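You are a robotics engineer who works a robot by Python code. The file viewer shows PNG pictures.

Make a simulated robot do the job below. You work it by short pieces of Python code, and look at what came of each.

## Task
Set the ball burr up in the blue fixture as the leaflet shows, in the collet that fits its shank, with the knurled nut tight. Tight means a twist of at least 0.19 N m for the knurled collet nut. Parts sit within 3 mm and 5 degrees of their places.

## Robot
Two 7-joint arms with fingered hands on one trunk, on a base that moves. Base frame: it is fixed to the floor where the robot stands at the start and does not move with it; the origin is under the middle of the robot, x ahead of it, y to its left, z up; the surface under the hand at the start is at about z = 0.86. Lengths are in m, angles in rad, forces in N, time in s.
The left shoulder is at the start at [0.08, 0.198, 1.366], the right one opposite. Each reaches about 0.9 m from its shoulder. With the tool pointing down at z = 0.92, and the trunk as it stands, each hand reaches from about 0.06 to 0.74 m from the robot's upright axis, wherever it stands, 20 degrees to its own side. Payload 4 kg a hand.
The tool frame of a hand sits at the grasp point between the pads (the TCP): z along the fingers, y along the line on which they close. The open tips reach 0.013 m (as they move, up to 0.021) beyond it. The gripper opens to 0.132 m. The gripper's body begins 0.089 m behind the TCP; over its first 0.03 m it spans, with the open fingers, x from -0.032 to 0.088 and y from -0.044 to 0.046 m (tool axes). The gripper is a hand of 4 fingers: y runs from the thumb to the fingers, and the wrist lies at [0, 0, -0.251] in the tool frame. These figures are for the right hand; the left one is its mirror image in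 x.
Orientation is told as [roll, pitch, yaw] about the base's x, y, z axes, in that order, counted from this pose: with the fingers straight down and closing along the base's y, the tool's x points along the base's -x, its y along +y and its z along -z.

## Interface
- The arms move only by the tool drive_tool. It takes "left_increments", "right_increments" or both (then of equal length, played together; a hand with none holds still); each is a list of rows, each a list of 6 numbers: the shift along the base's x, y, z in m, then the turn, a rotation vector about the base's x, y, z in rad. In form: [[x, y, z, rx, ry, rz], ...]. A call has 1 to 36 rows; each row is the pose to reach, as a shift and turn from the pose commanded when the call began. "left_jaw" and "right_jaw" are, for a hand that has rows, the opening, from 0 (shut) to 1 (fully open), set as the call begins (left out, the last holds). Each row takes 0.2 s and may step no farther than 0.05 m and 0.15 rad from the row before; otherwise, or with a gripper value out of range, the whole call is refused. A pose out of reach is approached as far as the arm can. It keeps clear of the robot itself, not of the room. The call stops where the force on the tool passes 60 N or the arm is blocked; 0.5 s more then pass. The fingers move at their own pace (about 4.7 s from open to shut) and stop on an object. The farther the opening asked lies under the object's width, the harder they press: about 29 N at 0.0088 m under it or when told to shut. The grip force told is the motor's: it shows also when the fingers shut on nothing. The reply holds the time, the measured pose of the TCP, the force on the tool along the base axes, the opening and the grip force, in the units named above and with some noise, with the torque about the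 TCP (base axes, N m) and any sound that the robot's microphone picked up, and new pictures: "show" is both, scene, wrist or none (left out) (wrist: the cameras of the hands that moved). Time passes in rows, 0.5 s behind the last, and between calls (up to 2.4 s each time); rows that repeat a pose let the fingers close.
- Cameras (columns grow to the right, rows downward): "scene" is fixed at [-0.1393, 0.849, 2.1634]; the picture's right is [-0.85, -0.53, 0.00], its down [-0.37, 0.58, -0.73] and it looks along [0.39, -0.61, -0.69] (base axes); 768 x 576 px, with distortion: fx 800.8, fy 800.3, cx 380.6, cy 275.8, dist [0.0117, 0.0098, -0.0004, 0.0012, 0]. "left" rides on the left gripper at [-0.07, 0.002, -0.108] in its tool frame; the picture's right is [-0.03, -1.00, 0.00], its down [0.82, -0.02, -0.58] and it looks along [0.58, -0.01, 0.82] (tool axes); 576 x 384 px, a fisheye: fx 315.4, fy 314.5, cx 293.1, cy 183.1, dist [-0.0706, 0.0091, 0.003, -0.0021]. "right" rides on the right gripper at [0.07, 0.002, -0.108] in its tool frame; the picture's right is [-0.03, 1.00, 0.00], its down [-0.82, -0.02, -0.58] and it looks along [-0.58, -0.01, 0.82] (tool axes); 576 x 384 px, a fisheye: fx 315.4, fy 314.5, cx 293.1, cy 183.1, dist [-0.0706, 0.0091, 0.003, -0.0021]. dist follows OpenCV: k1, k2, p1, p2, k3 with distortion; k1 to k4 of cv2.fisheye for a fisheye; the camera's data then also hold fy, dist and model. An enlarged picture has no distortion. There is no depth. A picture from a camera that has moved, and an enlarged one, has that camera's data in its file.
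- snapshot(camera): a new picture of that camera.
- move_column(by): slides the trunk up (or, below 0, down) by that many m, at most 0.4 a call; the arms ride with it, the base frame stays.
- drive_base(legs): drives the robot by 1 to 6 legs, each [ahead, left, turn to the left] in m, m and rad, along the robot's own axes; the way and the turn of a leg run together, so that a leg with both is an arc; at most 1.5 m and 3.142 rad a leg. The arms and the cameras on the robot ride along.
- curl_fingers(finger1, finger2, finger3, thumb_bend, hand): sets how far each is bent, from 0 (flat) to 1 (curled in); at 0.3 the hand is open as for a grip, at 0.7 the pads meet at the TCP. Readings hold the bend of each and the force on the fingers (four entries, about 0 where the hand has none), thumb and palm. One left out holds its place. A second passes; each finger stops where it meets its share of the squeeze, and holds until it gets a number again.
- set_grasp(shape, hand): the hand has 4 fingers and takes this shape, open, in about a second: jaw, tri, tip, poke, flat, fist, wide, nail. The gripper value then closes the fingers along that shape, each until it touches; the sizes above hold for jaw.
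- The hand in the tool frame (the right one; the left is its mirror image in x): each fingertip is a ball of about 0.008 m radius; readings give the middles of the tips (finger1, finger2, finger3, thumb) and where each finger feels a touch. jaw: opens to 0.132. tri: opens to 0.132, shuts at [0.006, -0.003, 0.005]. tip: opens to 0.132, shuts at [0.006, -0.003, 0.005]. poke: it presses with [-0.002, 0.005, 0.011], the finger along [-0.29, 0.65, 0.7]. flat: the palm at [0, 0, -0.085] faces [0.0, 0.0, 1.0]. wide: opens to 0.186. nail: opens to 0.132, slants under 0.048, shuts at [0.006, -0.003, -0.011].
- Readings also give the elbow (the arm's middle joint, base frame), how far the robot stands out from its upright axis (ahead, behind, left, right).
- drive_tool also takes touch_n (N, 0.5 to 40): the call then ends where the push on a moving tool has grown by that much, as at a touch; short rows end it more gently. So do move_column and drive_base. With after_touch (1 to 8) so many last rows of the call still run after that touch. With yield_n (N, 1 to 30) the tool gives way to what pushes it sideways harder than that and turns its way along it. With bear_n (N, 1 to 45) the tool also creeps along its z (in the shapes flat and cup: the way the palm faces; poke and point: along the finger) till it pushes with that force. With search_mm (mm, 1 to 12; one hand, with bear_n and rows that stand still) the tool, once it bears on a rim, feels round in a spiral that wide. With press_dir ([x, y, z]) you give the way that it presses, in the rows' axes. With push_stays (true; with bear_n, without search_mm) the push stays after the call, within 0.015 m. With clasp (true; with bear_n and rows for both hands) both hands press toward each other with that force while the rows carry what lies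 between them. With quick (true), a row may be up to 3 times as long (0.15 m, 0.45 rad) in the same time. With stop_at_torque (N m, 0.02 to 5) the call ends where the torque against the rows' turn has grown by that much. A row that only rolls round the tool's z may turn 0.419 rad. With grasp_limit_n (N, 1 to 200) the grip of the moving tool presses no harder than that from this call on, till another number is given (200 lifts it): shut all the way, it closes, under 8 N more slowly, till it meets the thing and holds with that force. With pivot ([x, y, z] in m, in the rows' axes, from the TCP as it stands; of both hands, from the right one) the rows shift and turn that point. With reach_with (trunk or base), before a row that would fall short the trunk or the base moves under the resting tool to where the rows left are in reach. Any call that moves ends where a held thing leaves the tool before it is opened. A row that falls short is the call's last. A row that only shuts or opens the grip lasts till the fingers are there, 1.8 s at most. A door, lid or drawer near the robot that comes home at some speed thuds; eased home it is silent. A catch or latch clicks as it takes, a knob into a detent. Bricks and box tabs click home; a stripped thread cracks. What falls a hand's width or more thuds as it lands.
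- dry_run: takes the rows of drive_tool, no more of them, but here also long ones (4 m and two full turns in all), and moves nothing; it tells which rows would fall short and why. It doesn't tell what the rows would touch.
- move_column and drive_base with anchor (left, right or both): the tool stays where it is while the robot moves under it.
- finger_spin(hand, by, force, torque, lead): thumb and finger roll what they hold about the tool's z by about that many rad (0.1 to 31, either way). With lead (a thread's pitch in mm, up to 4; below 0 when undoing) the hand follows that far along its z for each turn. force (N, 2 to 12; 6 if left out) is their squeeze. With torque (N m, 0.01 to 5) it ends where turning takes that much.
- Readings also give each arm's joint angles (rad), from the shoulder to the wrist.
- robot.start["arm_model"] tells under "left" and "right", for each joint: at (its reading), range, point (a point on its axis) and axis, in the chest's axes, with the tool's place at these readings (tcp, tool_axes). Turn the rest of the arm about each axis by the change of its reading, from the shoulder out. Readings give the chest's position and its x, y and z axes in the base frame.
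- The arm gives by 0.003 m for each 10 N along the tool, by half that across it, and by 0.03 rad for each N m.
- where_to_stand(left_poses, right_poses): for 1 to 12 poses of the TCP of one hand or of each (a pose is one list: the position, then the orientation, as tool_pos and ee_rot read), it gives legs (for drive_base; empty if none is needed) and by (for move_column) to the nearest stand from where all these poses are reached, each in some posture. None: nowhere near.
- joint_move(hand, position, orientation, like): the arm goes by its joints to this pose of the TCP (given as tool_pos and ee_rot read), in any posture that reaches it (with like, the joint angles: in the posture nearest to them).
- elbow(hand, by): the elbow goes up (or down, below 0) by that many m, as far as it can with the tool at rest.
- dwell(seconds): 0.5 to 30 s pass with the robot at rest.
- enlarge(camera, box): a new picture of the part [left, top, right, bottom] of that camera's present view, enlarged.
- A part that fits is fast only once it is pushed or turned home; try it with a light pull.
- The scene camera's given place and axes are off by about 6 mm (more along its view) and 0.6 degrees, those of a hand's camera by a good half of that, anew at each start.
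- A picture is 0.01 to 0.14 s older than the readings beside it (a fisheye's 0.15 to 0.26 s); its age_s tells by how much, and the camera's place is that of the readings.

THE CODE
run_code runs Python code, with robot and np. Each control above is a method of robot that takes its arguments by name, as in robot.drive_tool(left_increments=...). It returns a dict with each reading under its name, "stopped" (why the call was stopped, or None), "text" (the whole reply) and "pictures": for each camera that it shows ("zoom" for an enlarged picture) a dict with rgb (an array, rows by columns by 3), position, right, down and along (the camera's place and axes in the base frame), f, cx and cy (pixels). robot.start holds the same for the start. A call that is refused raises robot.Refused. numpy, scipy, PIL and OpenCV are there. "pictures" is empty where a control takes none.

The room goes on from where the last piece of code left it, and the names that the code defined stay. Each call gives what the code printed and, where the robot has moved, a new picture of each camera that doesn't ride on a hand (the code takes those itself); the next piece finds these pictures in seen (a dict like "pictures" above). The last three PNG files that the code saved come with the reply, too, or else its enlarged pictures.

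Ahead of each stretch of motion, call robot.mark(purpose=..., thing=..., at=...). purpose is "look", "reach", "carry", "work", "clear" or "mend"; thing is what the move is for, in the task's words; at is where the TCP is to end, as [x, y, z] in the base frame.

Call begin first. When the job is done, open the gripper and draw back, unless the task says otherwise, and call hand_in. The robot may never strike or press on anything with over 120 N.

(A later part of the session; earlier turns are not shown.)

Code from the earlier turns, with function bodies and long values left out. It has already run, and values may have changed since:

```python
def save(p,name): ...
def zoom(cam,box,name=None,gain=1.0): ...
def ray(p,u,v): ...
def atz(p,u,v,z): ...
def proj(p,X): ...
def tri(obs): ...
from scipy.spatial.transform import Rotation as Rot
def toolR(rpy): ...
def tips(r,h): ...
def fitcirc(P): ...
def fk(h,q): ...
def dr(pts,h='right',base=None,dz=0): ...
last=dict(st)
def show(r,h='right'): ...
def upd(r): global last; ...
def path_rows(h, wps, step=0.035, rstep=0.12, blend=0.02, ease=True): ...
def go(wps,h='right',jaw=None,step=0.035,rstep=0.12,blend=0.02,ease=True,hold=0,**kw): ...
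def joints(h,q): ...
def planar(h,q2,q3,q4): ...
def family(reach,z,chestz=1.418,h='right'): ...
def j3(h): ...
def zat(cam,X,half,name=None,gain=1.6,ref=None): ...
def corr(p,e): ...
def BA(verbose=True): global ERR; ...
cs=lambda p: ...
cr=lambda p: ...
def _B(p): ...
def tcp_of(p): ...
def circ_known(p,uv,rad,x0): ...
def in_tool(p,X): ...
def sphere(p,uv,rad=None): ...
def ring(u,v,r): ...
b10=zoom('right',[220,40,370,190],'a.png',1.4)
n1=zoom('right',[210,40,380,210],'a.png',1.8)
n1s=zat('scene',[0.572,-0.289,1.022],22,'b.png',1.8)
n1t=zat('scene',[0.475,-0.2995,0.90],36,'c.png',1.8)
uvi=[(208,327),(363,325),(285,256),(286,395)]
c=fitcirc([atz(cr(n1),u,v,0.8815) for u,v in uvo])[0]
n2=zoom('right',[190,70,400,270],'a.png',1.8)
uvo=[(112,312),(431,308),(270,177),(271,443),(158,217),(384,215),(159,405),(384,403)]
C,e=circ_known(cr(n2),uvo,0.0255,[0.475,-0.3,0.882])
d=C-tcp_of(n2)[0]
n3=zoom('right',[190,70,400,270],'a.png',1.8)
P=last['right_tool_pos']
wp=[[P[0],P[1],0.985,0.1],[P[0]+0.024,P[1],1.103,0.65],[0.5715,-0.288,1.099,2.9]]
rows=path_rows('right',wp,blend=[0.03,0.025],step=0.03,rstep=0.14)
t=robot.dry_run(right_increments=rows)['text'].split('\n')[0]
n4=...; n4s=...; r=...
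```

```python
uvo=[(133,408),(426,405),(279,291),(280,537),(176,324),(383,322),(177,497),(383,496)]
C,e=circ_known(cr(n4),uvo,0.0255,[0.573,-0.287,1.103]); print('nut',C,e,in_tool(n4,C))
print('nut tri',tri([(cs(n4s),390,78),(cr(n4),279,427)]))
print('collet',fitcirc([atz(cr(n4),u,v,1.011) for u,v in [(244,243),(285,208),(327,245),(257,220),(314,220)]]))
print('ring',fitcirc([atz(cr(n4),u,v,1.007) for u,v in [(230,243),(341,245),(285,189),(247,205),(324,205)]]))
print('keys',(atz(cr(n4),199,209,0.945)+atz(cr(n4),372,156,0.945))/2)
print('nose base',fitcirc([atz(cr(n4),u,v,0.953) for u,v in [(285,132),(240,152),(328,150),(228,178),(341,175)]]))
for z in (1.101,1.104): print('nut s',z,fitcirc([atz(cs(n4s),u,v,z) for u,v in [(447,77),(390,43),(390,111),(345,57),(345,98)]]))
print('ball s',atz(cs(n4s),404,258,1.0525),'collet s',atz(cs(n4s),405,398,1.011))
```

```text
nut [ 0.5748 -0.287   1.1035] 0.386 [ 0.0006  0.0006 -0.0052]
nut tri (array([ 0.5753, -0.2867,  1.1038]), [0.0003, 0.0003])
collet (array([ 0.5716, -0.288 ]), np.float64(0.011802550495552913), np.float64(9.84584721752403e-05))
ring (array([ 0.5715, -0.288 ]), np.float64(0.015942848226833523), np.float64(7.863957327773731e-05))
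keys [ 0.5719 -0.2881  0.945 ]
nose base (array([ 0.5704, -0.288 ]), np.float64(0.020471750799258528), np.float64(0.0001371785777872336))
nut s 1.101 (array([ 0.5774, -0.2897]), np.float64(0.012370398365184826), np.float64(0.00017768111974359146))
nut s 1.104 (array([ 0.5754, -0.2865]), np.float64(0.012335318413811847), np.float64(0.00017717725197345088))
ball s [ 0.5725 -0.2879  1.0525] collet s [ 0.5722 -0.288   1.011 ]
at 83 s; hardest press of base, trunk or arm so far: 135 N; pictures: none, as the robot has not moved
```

```python
rows=[[-0.0028*f,-0.001*f,-0.032*g,-0.004*f,0.004*f,0] for f,g in ((0.5,0.15),(1,0.45),(1,0.75),(1,0.93),(1,1))]
r=upd(robot.drive_tool(right_increments=rows)); show(r); print(last['right_joint angles'])
n5=zoom('right',[190,20,400,240],'a.png',1.8); print(tcp_of(n5))
n5s=zat('scene',[0.572,-0.289,1.04],22,'b.png',1.9)
```

```text
t 83.9 stopped: None | pos [0.5702, -0.2897, 1.0693] rot [0.007, -0.005, 2.898] F [-0.2, -0.2, -1.8] T [0.01, 0.02, 0.04] w 0.033 gf 12.1 ff [9.9, 11.8, 10.0, 0.1, 12.3, 0.1]
    ["right joints allow a turn about the tool's z of: [5.76, -0.698]", 'hardest press of base, trunk or arm so far: 135 N', 'stops so far: 1']
[0.187, 0.136, 1.405, 0.234, 2.347, 2.224, -2.306]
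(array([ 0.5719, -0.2898,  1.0669]), array([ 0.0072, -0.0017,  2.8975]))
at 84 s; hardest press of base, trunk or arm so far: 135 N; pictures: scene, a.png, b.png
```

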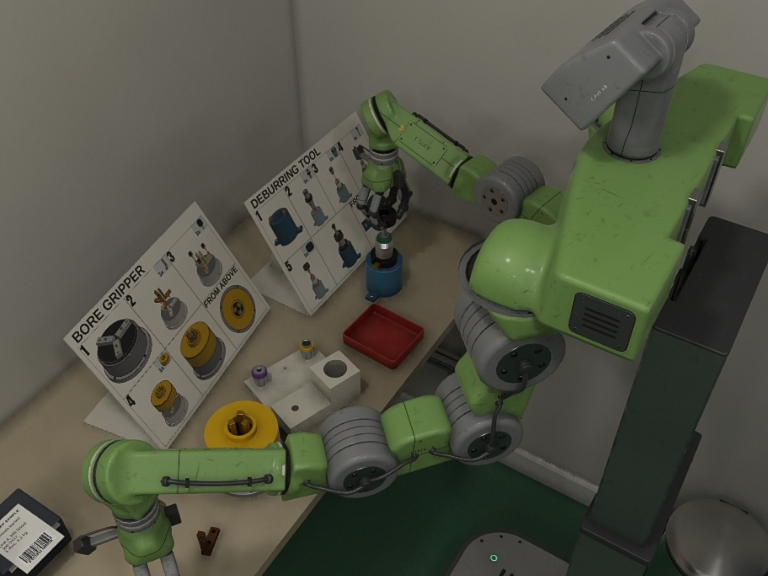

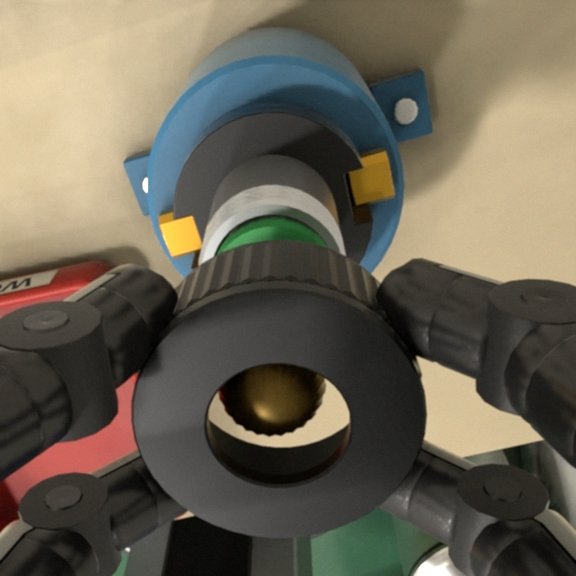

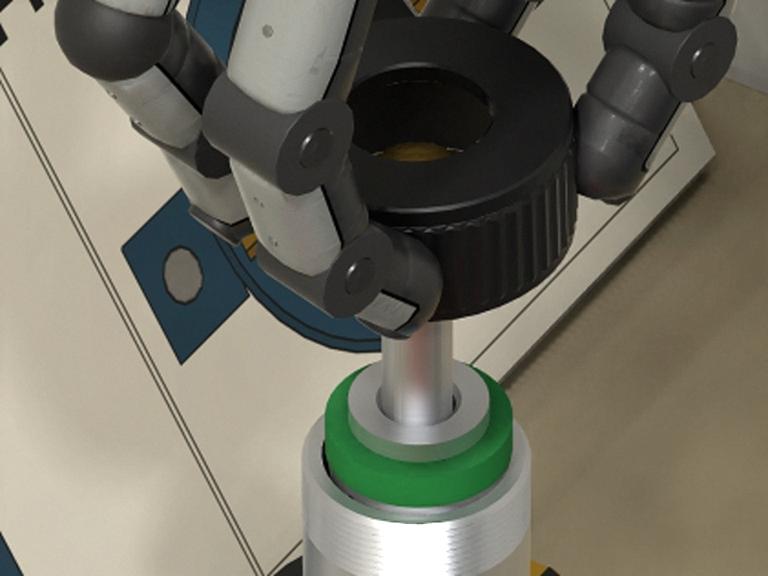

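```python
a=tri([(cs(n5s),418,114),(cr(n5),279,427)]); print('nut',a)
b=tri([(cs(n5s),417,207),(cr(n5),273,383)]); print('ball',b)
d=b[0]-a[0]; print(d)
d=np.clip(d,-0.002,0.002)
zs=[0.002,0.006,0.010,0.014,0.018,0.022,0.027,0.032,0.037,0.041]
rows=[[float(d[0]),float(d[1]),-z,-0.003,0,0] for z in zs]
r=upd(robot.drive_tool(right_increments=rows,touch_n=4)); show(r); print(last['right_joint angles'])
n6=zoom('right',[190,20,400,240],'a.png',1.8); print(tcp_of(n6))
n6s=zat('scene',[0.572,-0.289,1.022],22,'b.png',1.9)
```

```text
nut (array([ 0.5728, -0.2896,  1.0717]), [0.0009, 0.0009])
ball (array([ 0.5715, -0.2879,  1.0536]), [0.0012, 0.0012])
[-0.0012  0.0017 -0.0181]
t 86.4 stopped: None | pos [0.5677, -0.2869, 1.0269] rot [0.007, -0.005, 2.898] F [0.2, -0.6, -1.8] T [0.03, 0.0, 0.0] w 0.0332 gf 11.5 ff [10.7, 11.1, 9.9, 0.0, 11.4, 0.0]
    ["right joints allow a turn about the tool's z of: [5.76, -0.698]", 'hardest press of base, trunk or arm so far: 135 N', 'stops so far: 1']
[0.182, 0.094, 1.319, 0.297, 2.41, 2.121, -2.238]
(array([ 0.569 , -0.2858,  1.026 ]), array([ 0.0055, -0.0028,  2.8969]))
at 86 s; hardest press of base, trunk or arm so far: 135 N; pictures: scene, a.png, b.png
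```

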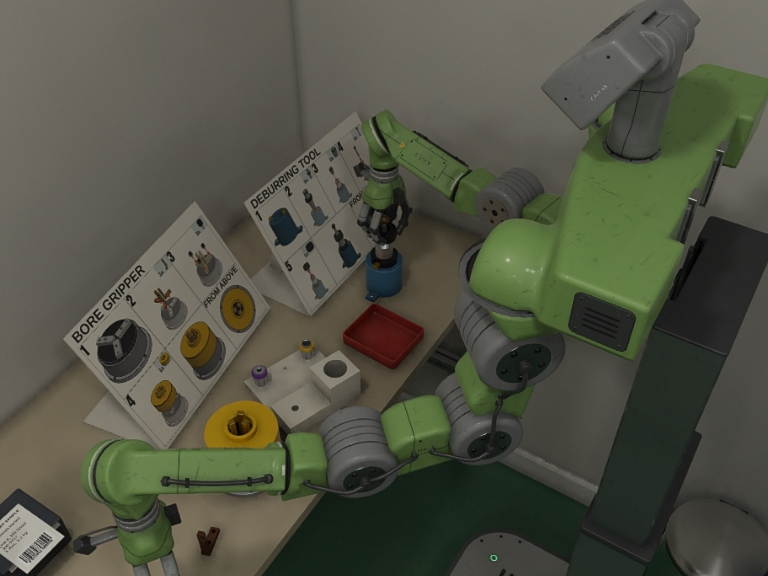

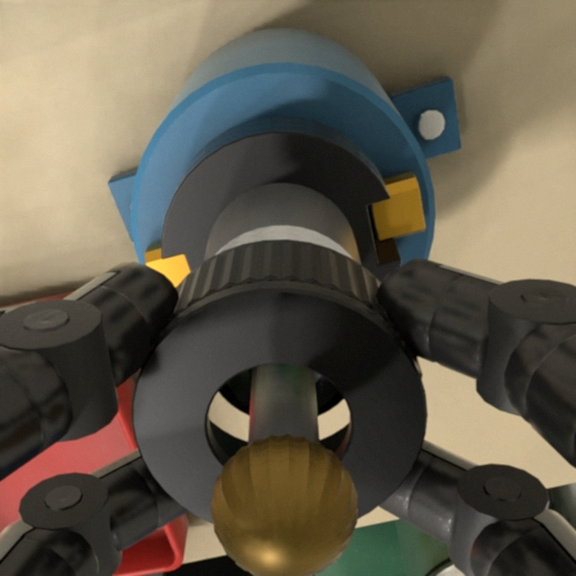

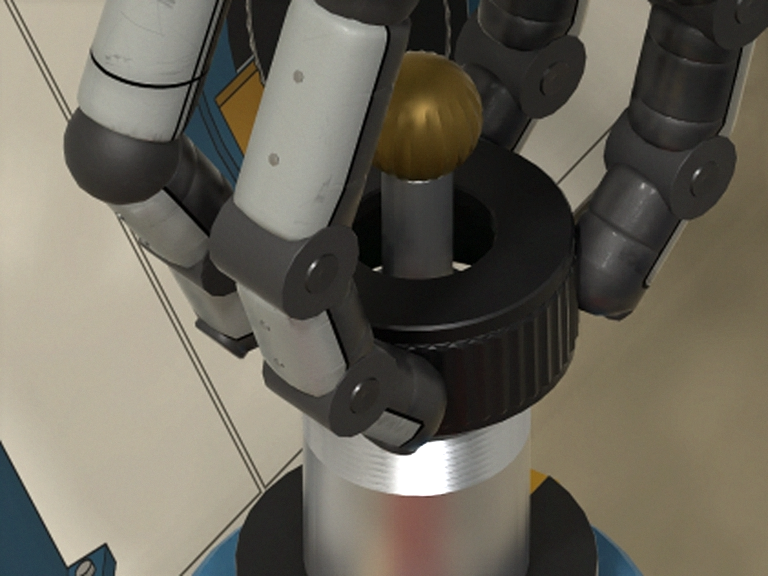

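```python
zs=[0.001,0.003,0.005,0.007,0.009,0.011,0.013,0.015,0.017,0.019,0.021]
rows=[[0.002,-0.0014,-z,-0.003,0.002,0] for z in zs]
r=upd(robot.drive_tool(right_increments=rows,touch_n=5)); show(r); print(last['right_joint angles'],last['right_fingertips'])
n7=zoom('right',[190,20,400,240],'a.png',1.8); print(tcp_of(n7))
n7s=zat('scene',[0.572,-0.289,1.022],22,'b.png',1.9)
```

```text
t 88.8 stopped: stopped in row 10 (right hand): the force on the tool changed by as much as was asked; the commanded pose now lies on the row's line, as far along as the tool got | pos [0.5706, -0.2887, 1.015] rot [0.007, -0.005, 2.899] F [0.2, 4.0, -0.6] T [0.04, -0.12, 0.02] w 0.0337 gf 12.2 ff [11.8, 10.4, 10.8, 0.1, 13.2, 0.0]
    ["right joints allow a turn about the tool's z of: [5.585, -0.873]", 'hardest press of base, trunk or arm so far: 135 N', 'stops so far: 1', "stopped in row 10 (right hand): the force on the tool changed by as much as was asked; the commanded pose now lies on the row's line, as far along as the tool got"]
[0.183, 0.106, 1.276, 0.305, 2.429, 2.086, -2.22] [[0.0179, 0.0248, 0.005], [-0.0189, 0.0246, 0.0051], [-0.0179, -0.0234, 0.005], [0.0185, -0.0242, 0.0052]]
(array([ 0.5713, -0.2863,  1.014 ]), array([ 0.0032, -0.0042,  2.8964]))
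at 89 s; hardest press of base, trunk or arm so far: 135 N; pictures: scene, a.png, b.png
```

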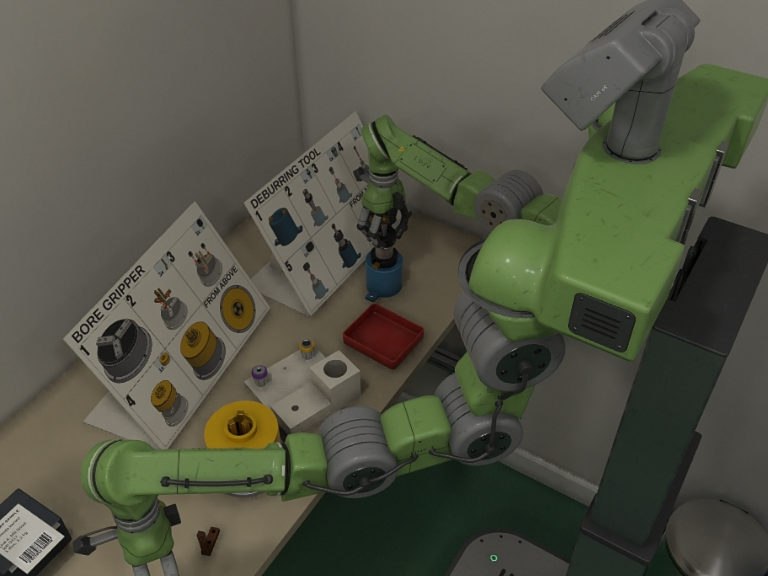

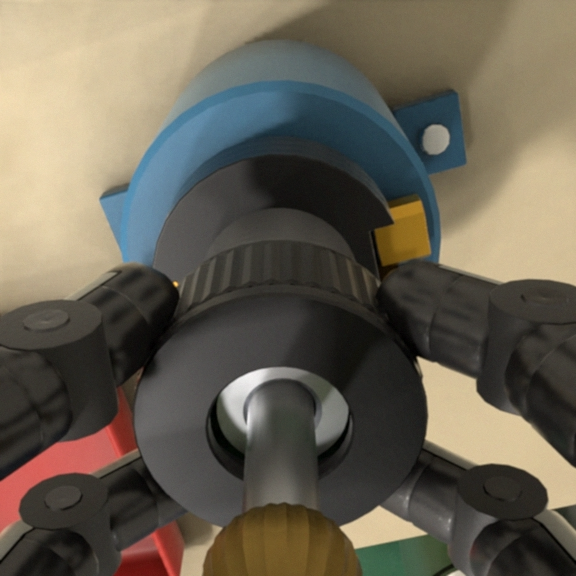

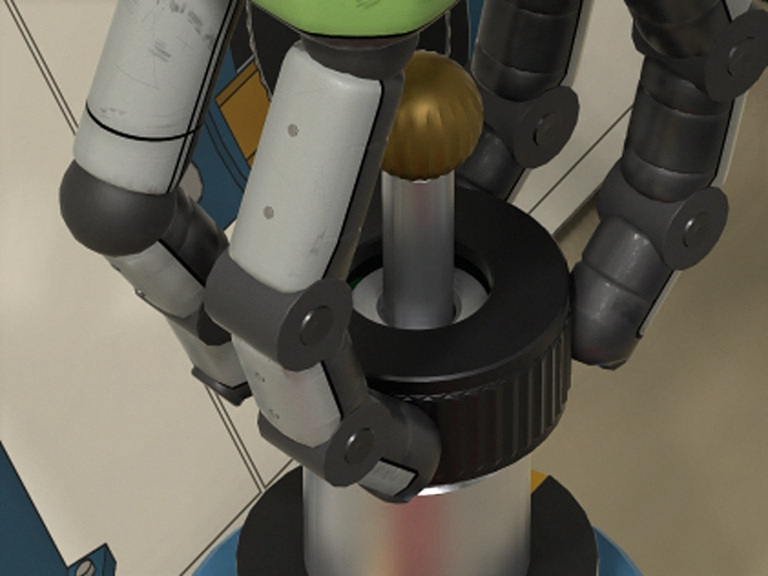

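```python
robot.mark(purpose='work',thing='knurled collet nut',at=[0.572,-0.288,1.01])
rows=[[0.0002,0.0005,0,0,0,-0.14*k] for k in range(1,16)]
r=upd(robot.drive_tool(right_increments=rows,bear_n=4,stop_at_torque=0.17,pivot=[0.0001,-0.0005,0])); show(r); print(last['right_joint angles'],last['right_fingertips'])
n8=zoom('right',[190,20,400,240],'a.png',1.8); print(tcp_of(n8))
n8s=zat('scene',[0.572,-0.289,1.022],22,'b.png',1.9)
```

```text
t 92.3 stopped: None | pos [0.5713, -0.2889, 1.0134] rot [0.005, -0.003, 0.806] F [2.9, 2.7, 3.1] T [-0.07, 0.01, 0.04] w 0.0337 gf 12.8 ff [11.1, 11.8, 11.3, 0.0, 12.2, 0.0]
    ["right joints allow a turn about the tool's z of: [3.491, -2.967]", 'hardest press of base, trunk or arm so far: 135 N', 'stops so far: 1']
[0.19, 0.152, 0.983, 0.684, 2.313, 2.293, -0.258] [[0.0179, 0.0248, 0.005], [-0.0182, 0.0249, 0.005], [-0.0179, -0.0234, 0.005], [0.0185, -0.0242, 0.0052]]
(array([ 0.5706, -0.2888,  1.0132]), array([ 0.0057, -0.0019,  0.8038]))
at 92 s; hardest press of base, trunk or arm so far: 135 N; pictures: scene, a.png, b.png
```

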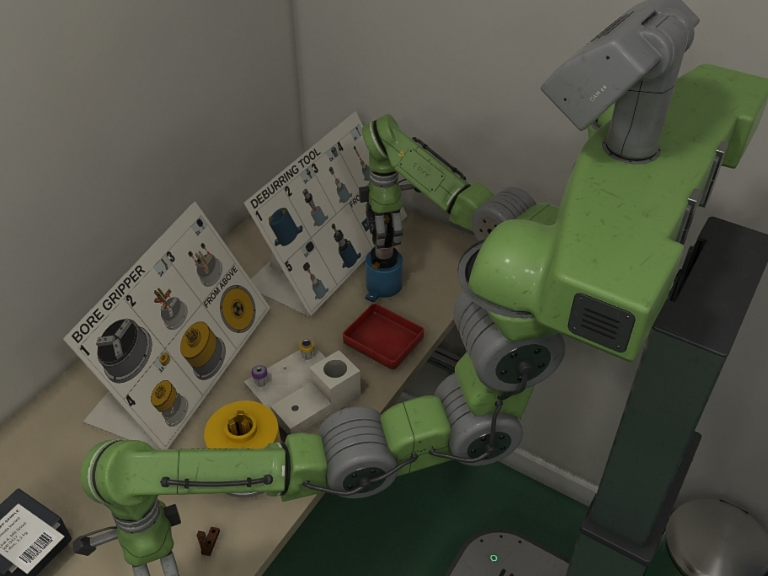

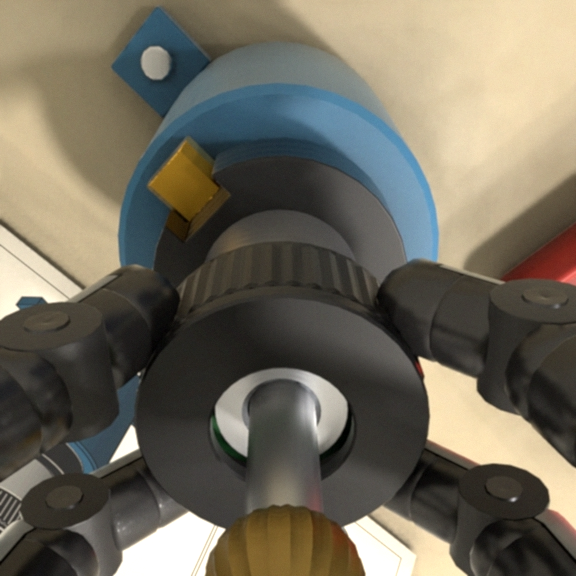

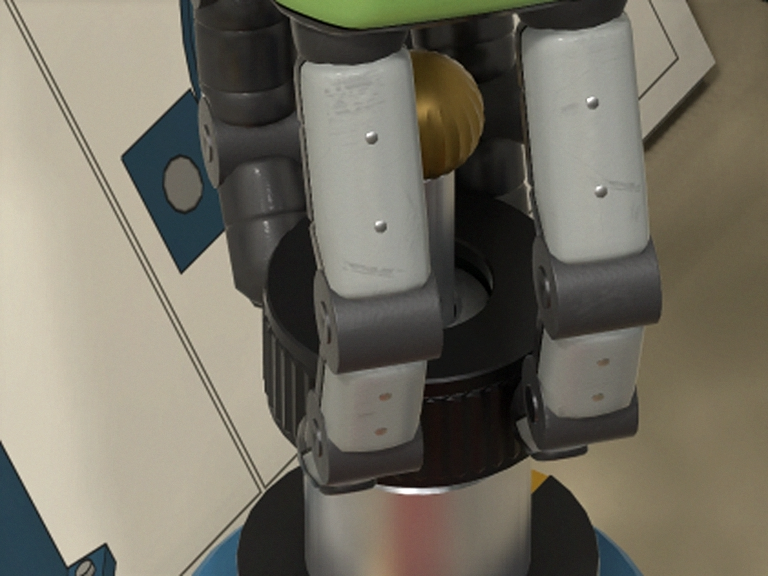

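```python
rows=[[0.0005,0.0005,0,0,0,-0.143*k] for k in range(1,22)]
r=upd(robot.drive_tool(right_increments=rows,bear_n=3,stop_at_torque=0.17)); show(r); print(last['right_joint angles'],last['right_fingertips'])
n9=zoom('right',[190,20,400,240],'a.png',1.8); print(tcp_of(n9))
n9s=zat('scene',[0.572,-0.289,1.022],22,'b.png',1.9)
```

```text
t 97.0 stopped: None | pos [0.5709, -0.2893, 1.012] rot [0.012, -0.003, -2.207] F [-3.4, 0.9, 2.0] T [0.15, 0.05, 0.03] w 0.0337 gf 12.5 ff [10.9, 11.2, 11.3, 0.0, 14.5, 0.0]
    ["right joints allow a turn about the tool's z of: [0.524, -5.934]", 'hardest press of base, trunk or arm so far: 135 N', 'stops so far: 1']
[0.182, 0.323, 0.482, 1.164, 2.098, 2.564, 2.557] [[0.0179, 0.0248, 0.005], [-0.0178, 0.024, 0.0049], [-0.0174, -0.0249, 0.0056], [0.0185, -0.0242, 0.0052]]
(array([ 0.5702, -0.2875,  1.0115]), array([ 0.0118, -0.0052, -2.2084]))
at 97 s; hardest press of base, trunk or arm so far: 135 N; pictures: scene, a.png, b.png
```

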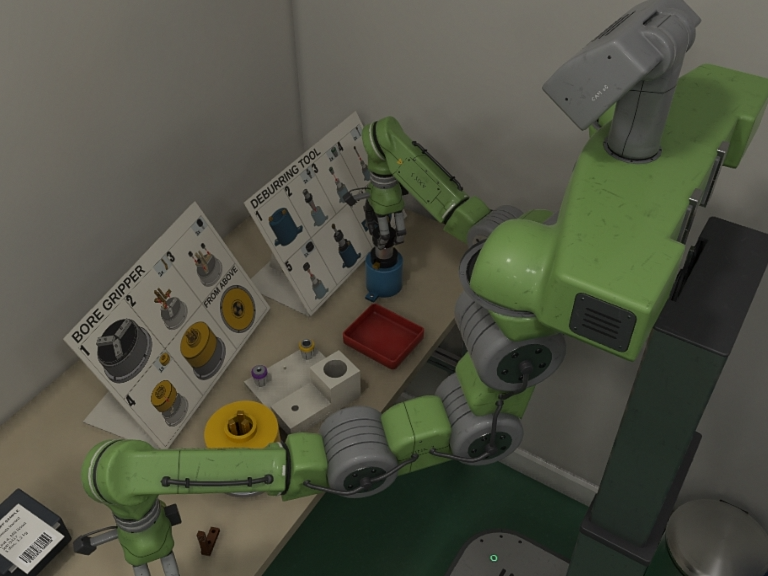

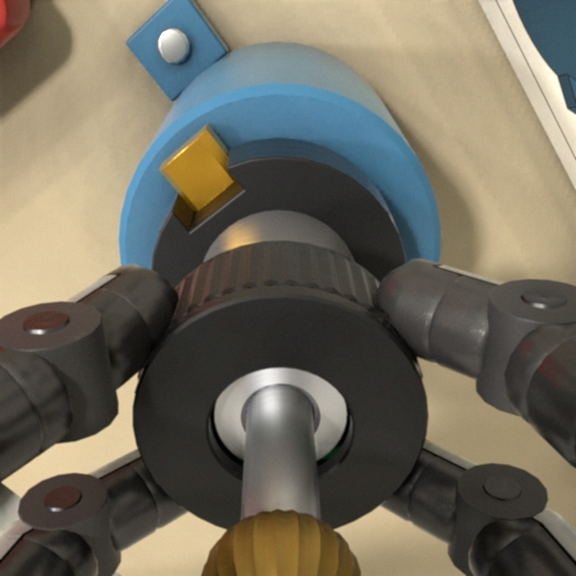

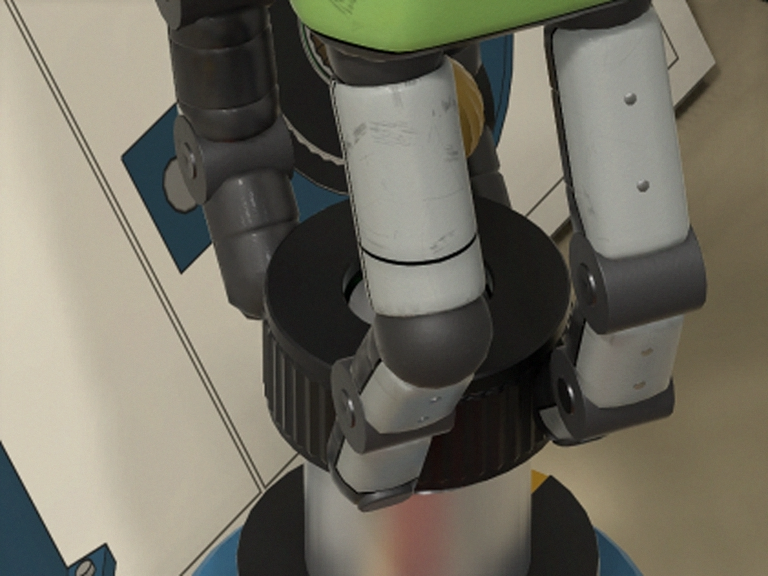

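```python
def comp(theta,tilt):
    q=(Rot.from_rotvec([0,0,theta])*Rot.from_rotvec([tilt[0],tilt[1],0])).as_rotvec()
    n=np.linalg.norm(q)
    if n>1e-9 and abs(theta)>1 and q[2]*theta<0: q=-q/n*(2*np.pi-n)
    return [float(v) for v in q]
def rewind(theta,shift=(0,0,0),tilt=(0,0)):
    w=np.r_[0.3,0.7,np.ones(int(np.ceil(theta/0.40))-2),0.7,0.3]; th=np.cumsum(w)/w.sum()*theta
    rows=[list(shift)+comp(0,tilt)]*3+[list(shift)+comp(t,tilt) for t in th]
    r=upd(robot.drive_tool(right_increments=rows,right_jaw=0.42)); show(r); print(last['right_joint angles']); return r
r=rewind(5.2,(0,0.0003,0.0003),(0.009,0.004))
n10=zoom('right',[190,20,400,240],'a.png',1.8); print(tcp_of(n10))
n10s=zat('scene',[0.572,-0.289,1.022],22,'b.png',1.9)
```

```text
t 102.0 stopped: None | pos [0.5716, -0.2885, 1.0119] rot [0.007, -0.007, 2.997] F [0.3, -0.3, -0.1] T [-0.01, 0.02, -0.03] w 0.0557 gf 0.0 ff [0.0, 0.0, 0.0, 0.1, 0.0, 0.1]
    ["right joints allow a turn about the tool's z of: [5.76, -0.698]", 'hardest press of base, trunk or arm so far: 135 N', 'stops so far: 1']
[0.183, 0.115, 1.199, 0.391, 2.41, 2.115, -2.335]
(array([ 0.5715, -0.2882,  1.0109]), array([ 0.006 , -0.0051,  2.9946]))
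at 102 s; hardest press of base, trunk or arm so far: 135 N; pictures: scene, a.png, b.png
```

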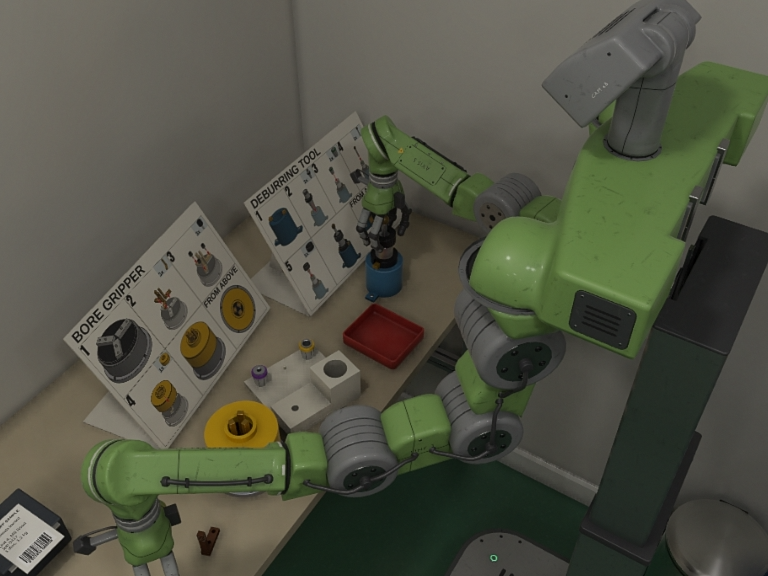

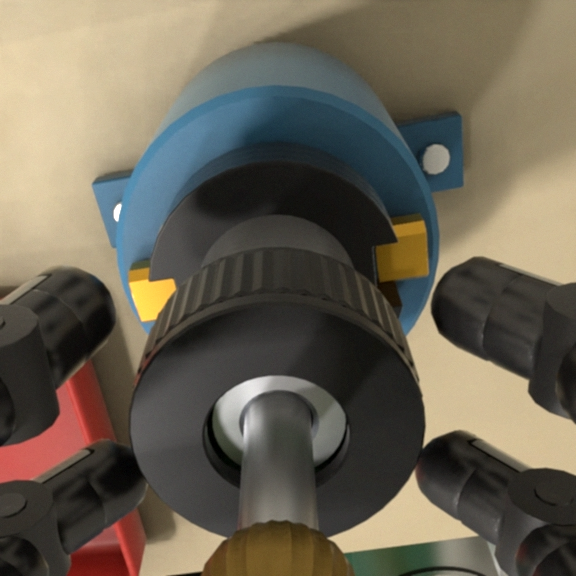

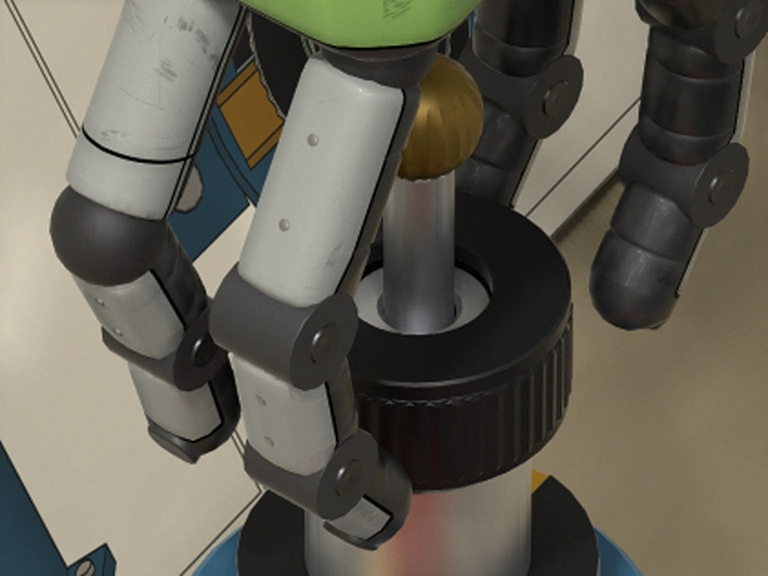

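```python
def grip(shift=(0,0,0),tilt=(0,0),n=9):
    r=upd(robot.drive_tool(right_increments=[list(shift)+[tilt[0],tilt[1],0]]*4,right_jaw=0.0,grasp_limit_n=n)); show(r); return r
def stroke(theta=5.2,per=0.145,stop=0.16):
    n=int(np.ceil(theta/per)); rows=[[0,0,0,0,0,-theta*k/n] for k in range(1,n+1)]
    r=upd(robot.drive_tool(right_increments=rows,bear_n=3,stop_at_torque=stop)); show(r); print(last['right_joint angles'],last['right_fingertips']); return r
grip((-0.0003,0.0004,0),(0.002,-0.003))
r=stroke()
n11=zoom('right',[190,20,400,240],'a.png',1.8); print(tcp_of(n11))
n11s=zat('scene',[0.572,-0.289,1.022],22,'b.png',1.9)
```

```text
t 103.9 stopped: None | pos [0.5702, -0.2886, 1.0111] rot [0.0, -0.003, 2.998] F [-0.6, 0.2, -4.7] T [0.03, -0.03, 0.05] w 0.0342 gf 9.4 ff [7.3, 8.0, 6.5, 0.0, 8.7, 0.1]
    ["right joints allow a turn about the tool's z of: [5.76, -0.698]", 'hardest press of base, trunk or arm so far: 135 N', 'stops so far: 1']
t 111.5 stopped: None | pos [0.5693, -0.2889, 1.0088] rot [0.001, -0.002, -2.203] F [-0.2, -1.2, 3.4] T [0.01, 0.02, 0.05] w 0.0339 gf 8.5 ff [8.4, 9.0, 7.2, 0.1, 9.4, 0.1]
    ["right joints allow a turn about the tool's z of: [0.524, -5.934]", 'hardest press of base, trunk or arm so far: 135 N', 'stops so far: 1']
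[0.187, 0.354, 0.407, 1.203, 2.103, 2.566, 2.552] [[0.0184, 0.0243, 0.0053], [-0.018, 0.0242, 0.0052], [-0.0171, -0.0249, 0.0046], [0.0186, -0.0254, 0.0053]]
(array([ 0.5699, -0.2883,  1.009 ]), array([ 0.0038, -0.0006, -2.204 ]))
at 112 s; hardest press of base, trunk or arm so far: 135 N; pictures: scene, a.png, b.png
```

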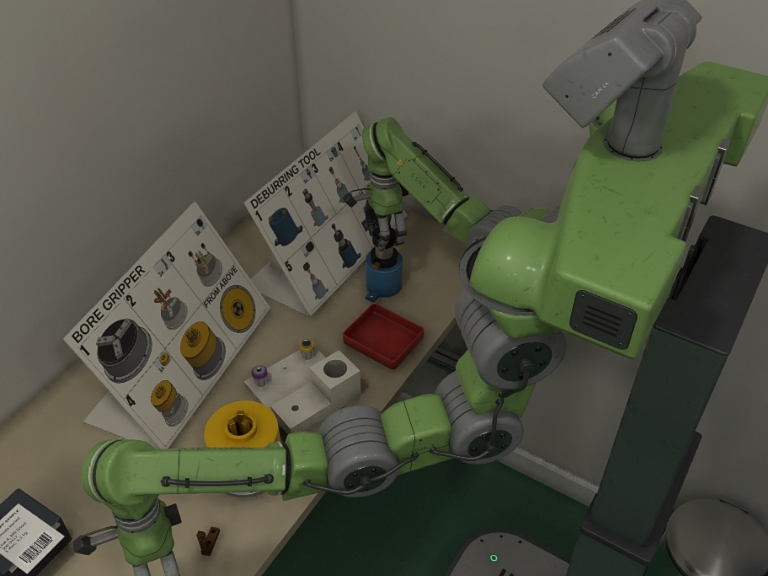

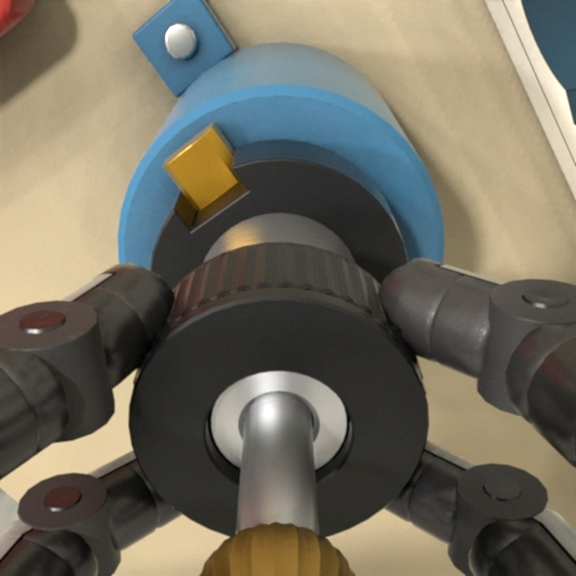

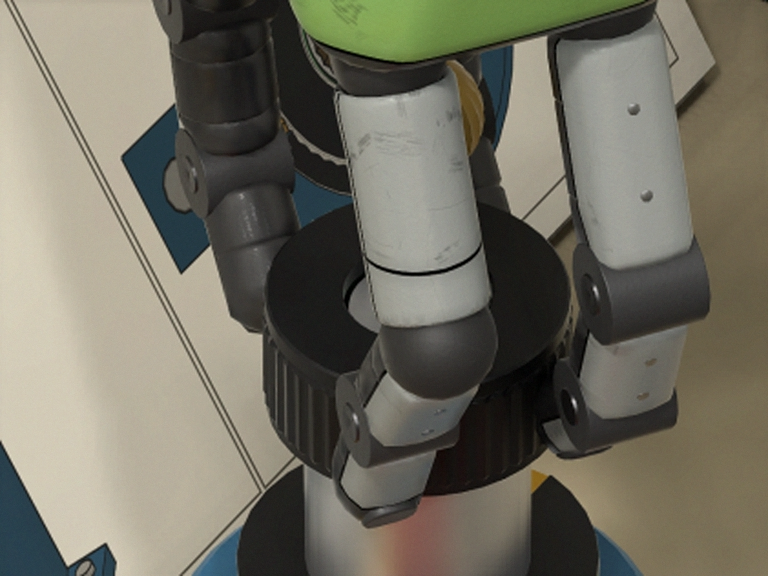

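```python
r=rewind(5.2,(0,0,0.0005))
if r['stopped'] is None:
    grip()
    r=stroke()
n12=zoom('right',[190,20,400,240],'a.png',1.8); print(tcp_of(n12))
n12s=zat('scene',[0.572,-0.289,1.022],22,'b.png',1.9)
```

```text
t 116.8 stopped: None | pos [0.5699, -0.2876, 1.009] rot [0.001, 0.002, 3.0] F [0.4, 0.0, 1.0] T [0.0, -0.02, 0.0] w 0.055 gf 0.2 ff [0.0, 0.0, 0.1, 0.0, 0.0, 0.1]
    ["right joints allow a turn about the tool's z of: [5.76, -0.698]", 'hardest press of base, trunk or arm so far: 135 N', 'stops so far: 1']
[0.187, 0.105, 1.138, 0.494, 2.393, 2.154, -2.363]
t 118.8 stopped: None | pos [0.57, -0.2876, 1.0089] rot [0.001, -0.001, 2.997] F [0.2, -0.6, -0.2] T [0.01, -0.02, 0.02] w 0.035 gf 8.5 ff [7.2, 7.9, 7.0, 0.0, 9.1, 0.0]
    ["right joints allow a turn about the tool's z of: [5.76, -0.698]", 'hardest press of base, trunk or arm so far: 135 N', 'stops so far: 1']
t 126.5 stopped: None | pos [0.5716, -0.2881, 1.0068] rot [0.001, 0.003, -2.207] F [-1.7, -1.6, 3.5] T [0.02, 0.0, 0.03] w 0.035 gf 8.7 ff [8.5, 9.5, 8.0, 0.0, 9.7, 0.0]
    ["right joints allow a turn about the tool's z of: [0.524, -5.934]", 'hardest press of base, trunk or arm so far: 135 N', 'stops so far: 1']
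[0.188, 0.377, 0.34, 1.25, 2.101, 2.574, 2.548] [[0.0172, 0.0251, 0.0048], [-0.0181, 0.0251, 0.0045], [-0.0184, -0.0225, 0.0047], [0.0184, -0.025, 0.0055]]
(array([ 0.57  , -0.2887,  1.0054]), array([ 0.0027,  0.0037, -2.2091]))
at 127 s; hardest press of base, trunk or arm so far: 135 N; pictures: scene, a.png, b.png
```

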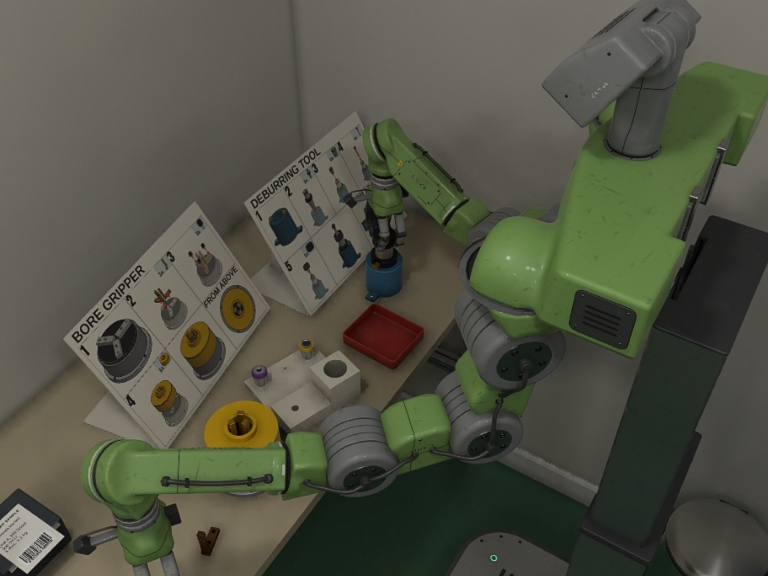

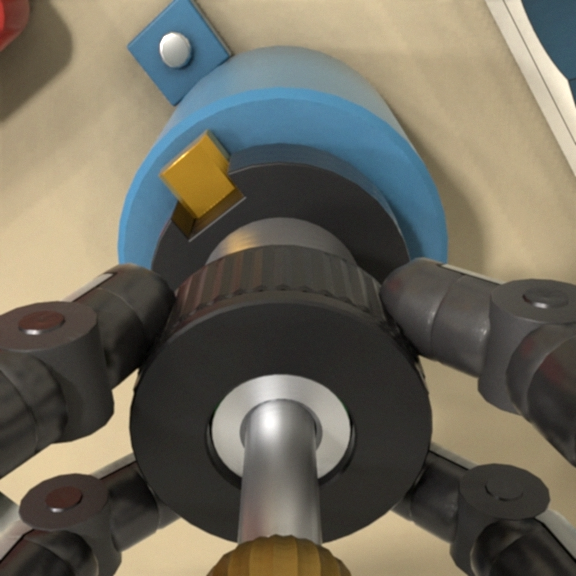

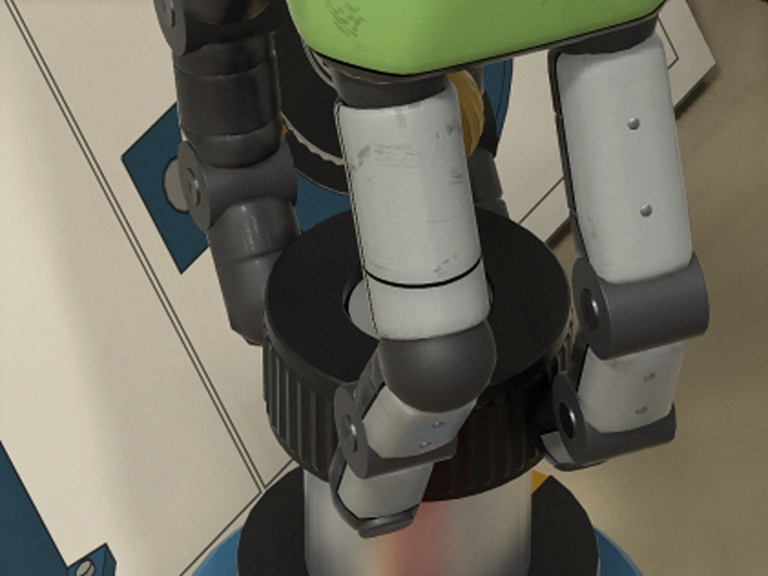

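```python
r=rewind(5.2,(0,-0.0003,0.0035))
if r['stopped'] is None:
    grip()
    r=stroke()
n13=zoom('right',[190,20,400,240],'a.png',1.8); print(tcp_of(n13))
n13s=zat('scene',[0.572,-0.289,1.022],22,'b.png',1.9)
```

```text
t 130.6 stopped: None | pos [0.5687, -0.2884, 1.0084] rot [0.004, 0.0, 3.003] F [1.1, 0.7, 0.1] T [0.01, -0.03, -0.01] w 0.055 gf 0.1 ff [0.0, 0.0, 0.0, 0.0, 0.1, 0.0]
    ["right joints allow a turn about the tool's z of: [5.76, -0.698]", 'hardest press of base, trunk or arm so far: 135 N', 'stops so far: 1']
[0.185, 0.108, 1.108, 0.534, 2.379, 2.175, -2.381]
t 132.6 stopped: None | pos [0.5685, -0.2883, 1.0082] rot [0.003, 0.001, 2.999] F [0.9, 0.5, -0.2] T [0.0, -0.06, 0.05] w 0.0351 gf 6.9 ff [6.0, 5.2, 4.9, 0.1, 6.7, 0.0]
    ["right joints allow a turn about the tool's z of: [5.76, -0.698]", 'hardest press of base, trunk or arm so far: 135 N', 'stops so far: 1']
t 140.3 stopped: None | pos [0.5701, -0.2901, 1.0062] rot [0.007, 0.001, -2.205] F [-1.4, -0.9, 3.0] T [0.02, -0.02, 0.05] w 0.035 gf 9.0 ff [10.0, 8.7, 7.9, 0.0, 8.9, 0.0]
    ["right joints allow a turn about the tool's z of: [0.524, -5.934]", 'hardest press of base, trunk or arm so far: 135 N', 'stops so far: 1']
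[0.187, 0.389, 0.309, 1.274, 2.093, 2.578, 2.539] [[0.018, 0.0243, 0.0052], [-0.0184, 0.0243, 0.0053], [-0.018, -0.023, 0.0054], [0.0187, -0.0262, 0.0053]]
(array([ 0.5701, -0.2897,  1.0063]), array([ 0.0064,  0.001 , -2.2042]))
at 140 s; hardest press of base, trunk or arm so far: 135 N; pictures: scene, a.png, b.png
```

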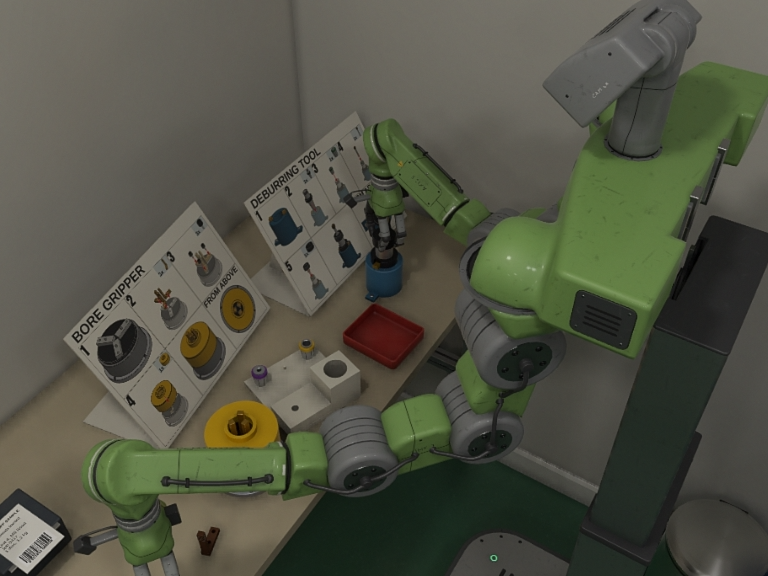

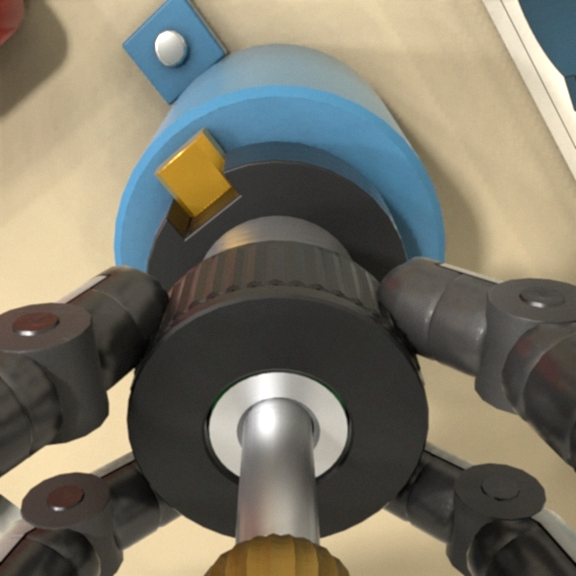

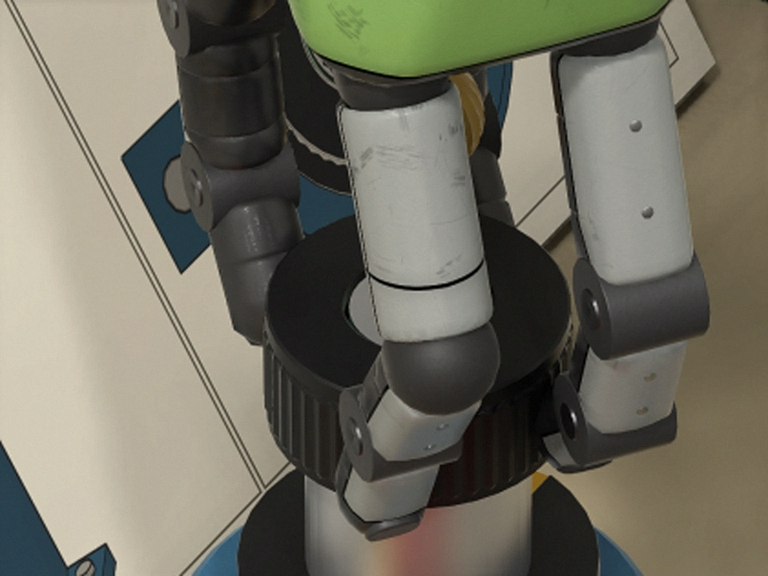

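```python
r=rewind(5.2,(0.0002,0,0.001))
if r['stopped'] is None:
    grip()
    r=stroke(3.6,0.1)
    if r['stopped'] is None and r['right_ft_torque'][2]<0.11:
        r=stroke(1.6,0.1)
n14=zoom('right',[190,20,400,240],'a.png',1.8); print(tcp_of(n14))
n14s=zat('scene',[0.572,-0.289,1.022],22,'b.png',1.9)
```

```text
t 144.6 stopped: None | pos [0.5688, -0.289, 1.0041] rot [0.004, -0.002, 3.002] F [-1.4, 0.2, -0.2] T [-0.03, 0.01, -0.02] w 0.0553 gf 0.1 ff [0.0, 0.1, 0.1, 0.1, 0.1, 0.0]
    ["right joints allow a turn about the tool's z of: [5.76, -0.698]", 'hardest press of base, trunk or arm so far: 135 N', 'stops so far: 1']
[0.187, 0.12, 1.038, 0.611, 2.356, 2.21, -2.4]
t 146.5 stopped: None | pos [0.5688, -0.2887, 1.0039] rot [0.004, 0.0, 3.0] F [-0.3, -0.2, -0.7] T [-0.02, -0.06, 0.01] w 0.0354 gf 6.7 ff [6.1, 4.5, 4.6, 0.0, 6.4, 0.1]
    ["right joints allow a turn about the tool's z of: [5.76, -0.698]", 'hardest press of base, trunk or arm so far: 135 N', 'stops so far: 1']
t 154.1 stopped: None | pos [0.5722, -0.2907, 1.004] rot [0.003, -0.002, -0.606] F [6.0, -0.9, 3.0] T [0.01, 0.01, 0.07] w 0.0353 gf 9.5 ff [9.8, 9.5, 8.6, 0.0, 8.5, 0.1]
    ["right joints allow a turn about the tool's z of: [2.094, -4.189]", 'hardest press of base, trunk or arm so far: 135 N', 'stops so far: 1']
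[0.19, 0.309, 0.496, 1.124, 2.171, 2.489, 1.011] [[0.0182, 0.0259, 0.0048], [-0.0183, 0.0243, 0.0051], [-0.018, -0.0231, 0.0052], [0.0172, -0.0256, 0.0046]]
t 156.2 stopped: stopped in row 9 (right hand): the torque grew by the amount asked; the commanded pose is now the measured one | pos [0.5711, -0.2904, 1.0037] rot [0.006, -0.002, -1.268] F [1.1, -0.8, 0.5] T [0.04, 0.0, -0.28] w 0.0346 gf 9.3 ff [9.2, 10.9, 6.3, 0.1, 9.4, 0.0]
    ["right joints allow a turn about the tool's z of: [1.396, -4.887]", 'hardest press of base, trunk or arm so far: 135 N', 'stops so far: 1', 'stopped in row 9 (right hand): the torque grew by the amount asked; the commanded pose is now the measured one']
[0.19, 0.351, 0.394, 1.208, 2.138, 2.527, 1.642] [[0.0177, 0.0263, 0.0065], [-0.0183, 0.0243, 0.0051], [-0.018, -0.0231, 0.0052], [0.0186, -0.0248, 0.0042]]
(array([ 0.5719, -0.2894,  1.0026]), array([ 0.0069, -0.0009, -1.2678]))
at 156 s; hardest press of base, trunk or arm so far: 135 N; pictures: scene, a.png, b.png
```

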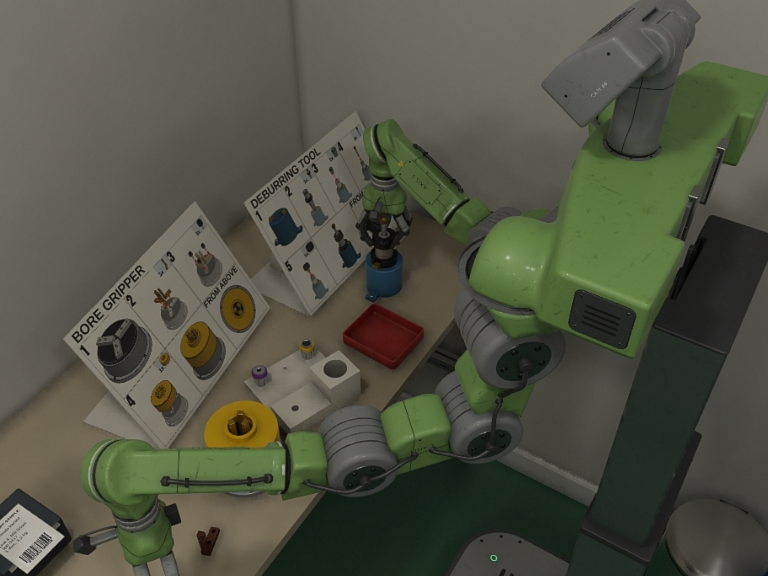

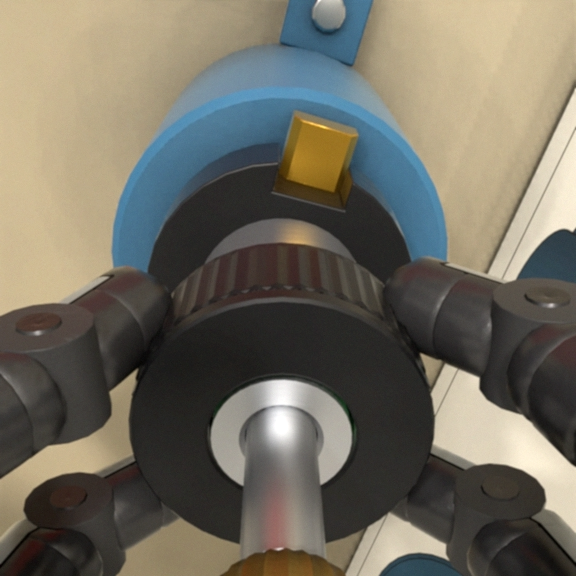

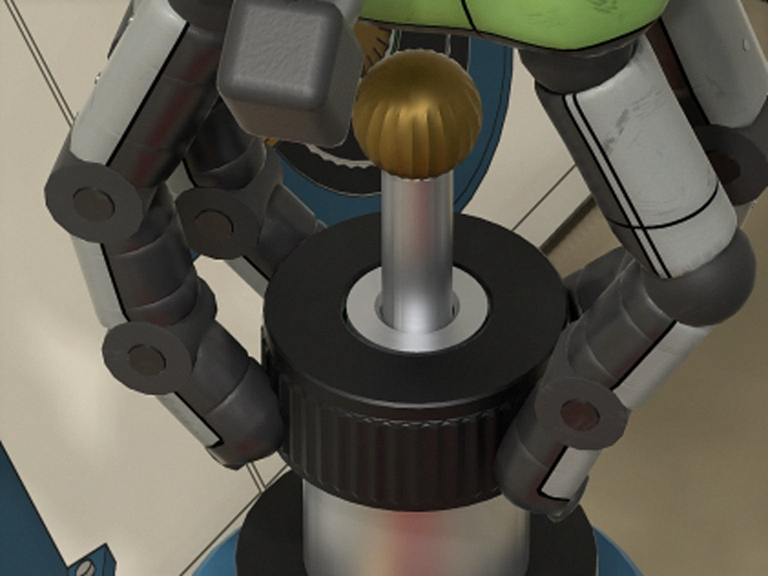

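```python
for i in range(10):
    tz=last['right_ft_torque'][2]
    a=0.045 if tz<0.03 else (0.025 if tz<0.18 else 0.015)
    r=upd(robot.drive_tool(right_increments=[[0,0,0,0,0,-a/2],[0,0,0,0,0,-a]])); show(r)
    if r['stopped'] or r['right_ft_torque'][2]>=0.28: break
n15=zoom('right',[190,20,400,240],'a.png',1.8); print(tcp_of(n15))
n15s=zat('scene',[0.572,-0.289,1.022],22,'b.png',1.9)
```

```text
t 157.0 stopped: None | pos [0.5709, -0.2909, 1.0041] rot [0.005, -0.001, -1.305] F [3.3, -0.3, -0.1] T [0.03, -0.08, 0.01] w 0.0345 gf 8.6 ff [10.7, 8.6, 6.8, 0.0, 7.9, 0.0]
    ["right joints allow a turn about the tool's z of: [1.396, -5.061]", 'hardest press of base, trunk or arm so far: 135 N', 'stops so far: 1']
t 157.8 stopped: None | pos [0.5712, -0.2906, 1.0041] rot [0.004, 0.003, -1.346] F [3.5, -1.0, -1.2] T [0.04, -0.12, 0.16] w 0.0346 gf 9.1 ff [11.5, 7.8, 8.1, 0.0, 7.7, 0.1]
    ["right joints allow a turn about the tool's z of: [1.396, -5.061]", 'hardest press of base, trunk or arm so far: 135 N', 'stops so far: 1']
t 158.6 stopped: None | pos [0.5713, -0.2905, 1.004] rot [0.007, 0.001, -1.364] F [2.5, -1.6, 0.1] T [0.02, -0.1, 0.32] w 0.0352 gf 9.1 ff [12.4, 7.1, 9.6, 0.0, 7.4, 0.0]
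    ["right joints allow a turn about the tool's z of: [1.222, -5.061]", 'hardest press of base, trunk or arm so far: 135 N', 'stops so far: 1']
(array([ 0.5713, -0.2898,  1.0033]), array([ 0.007 ,  0.0051, -1.3646]))
at 159 s; hardest press of base, trunk or arm so far: 135 N; pictures: scene, a.png, b.png
```

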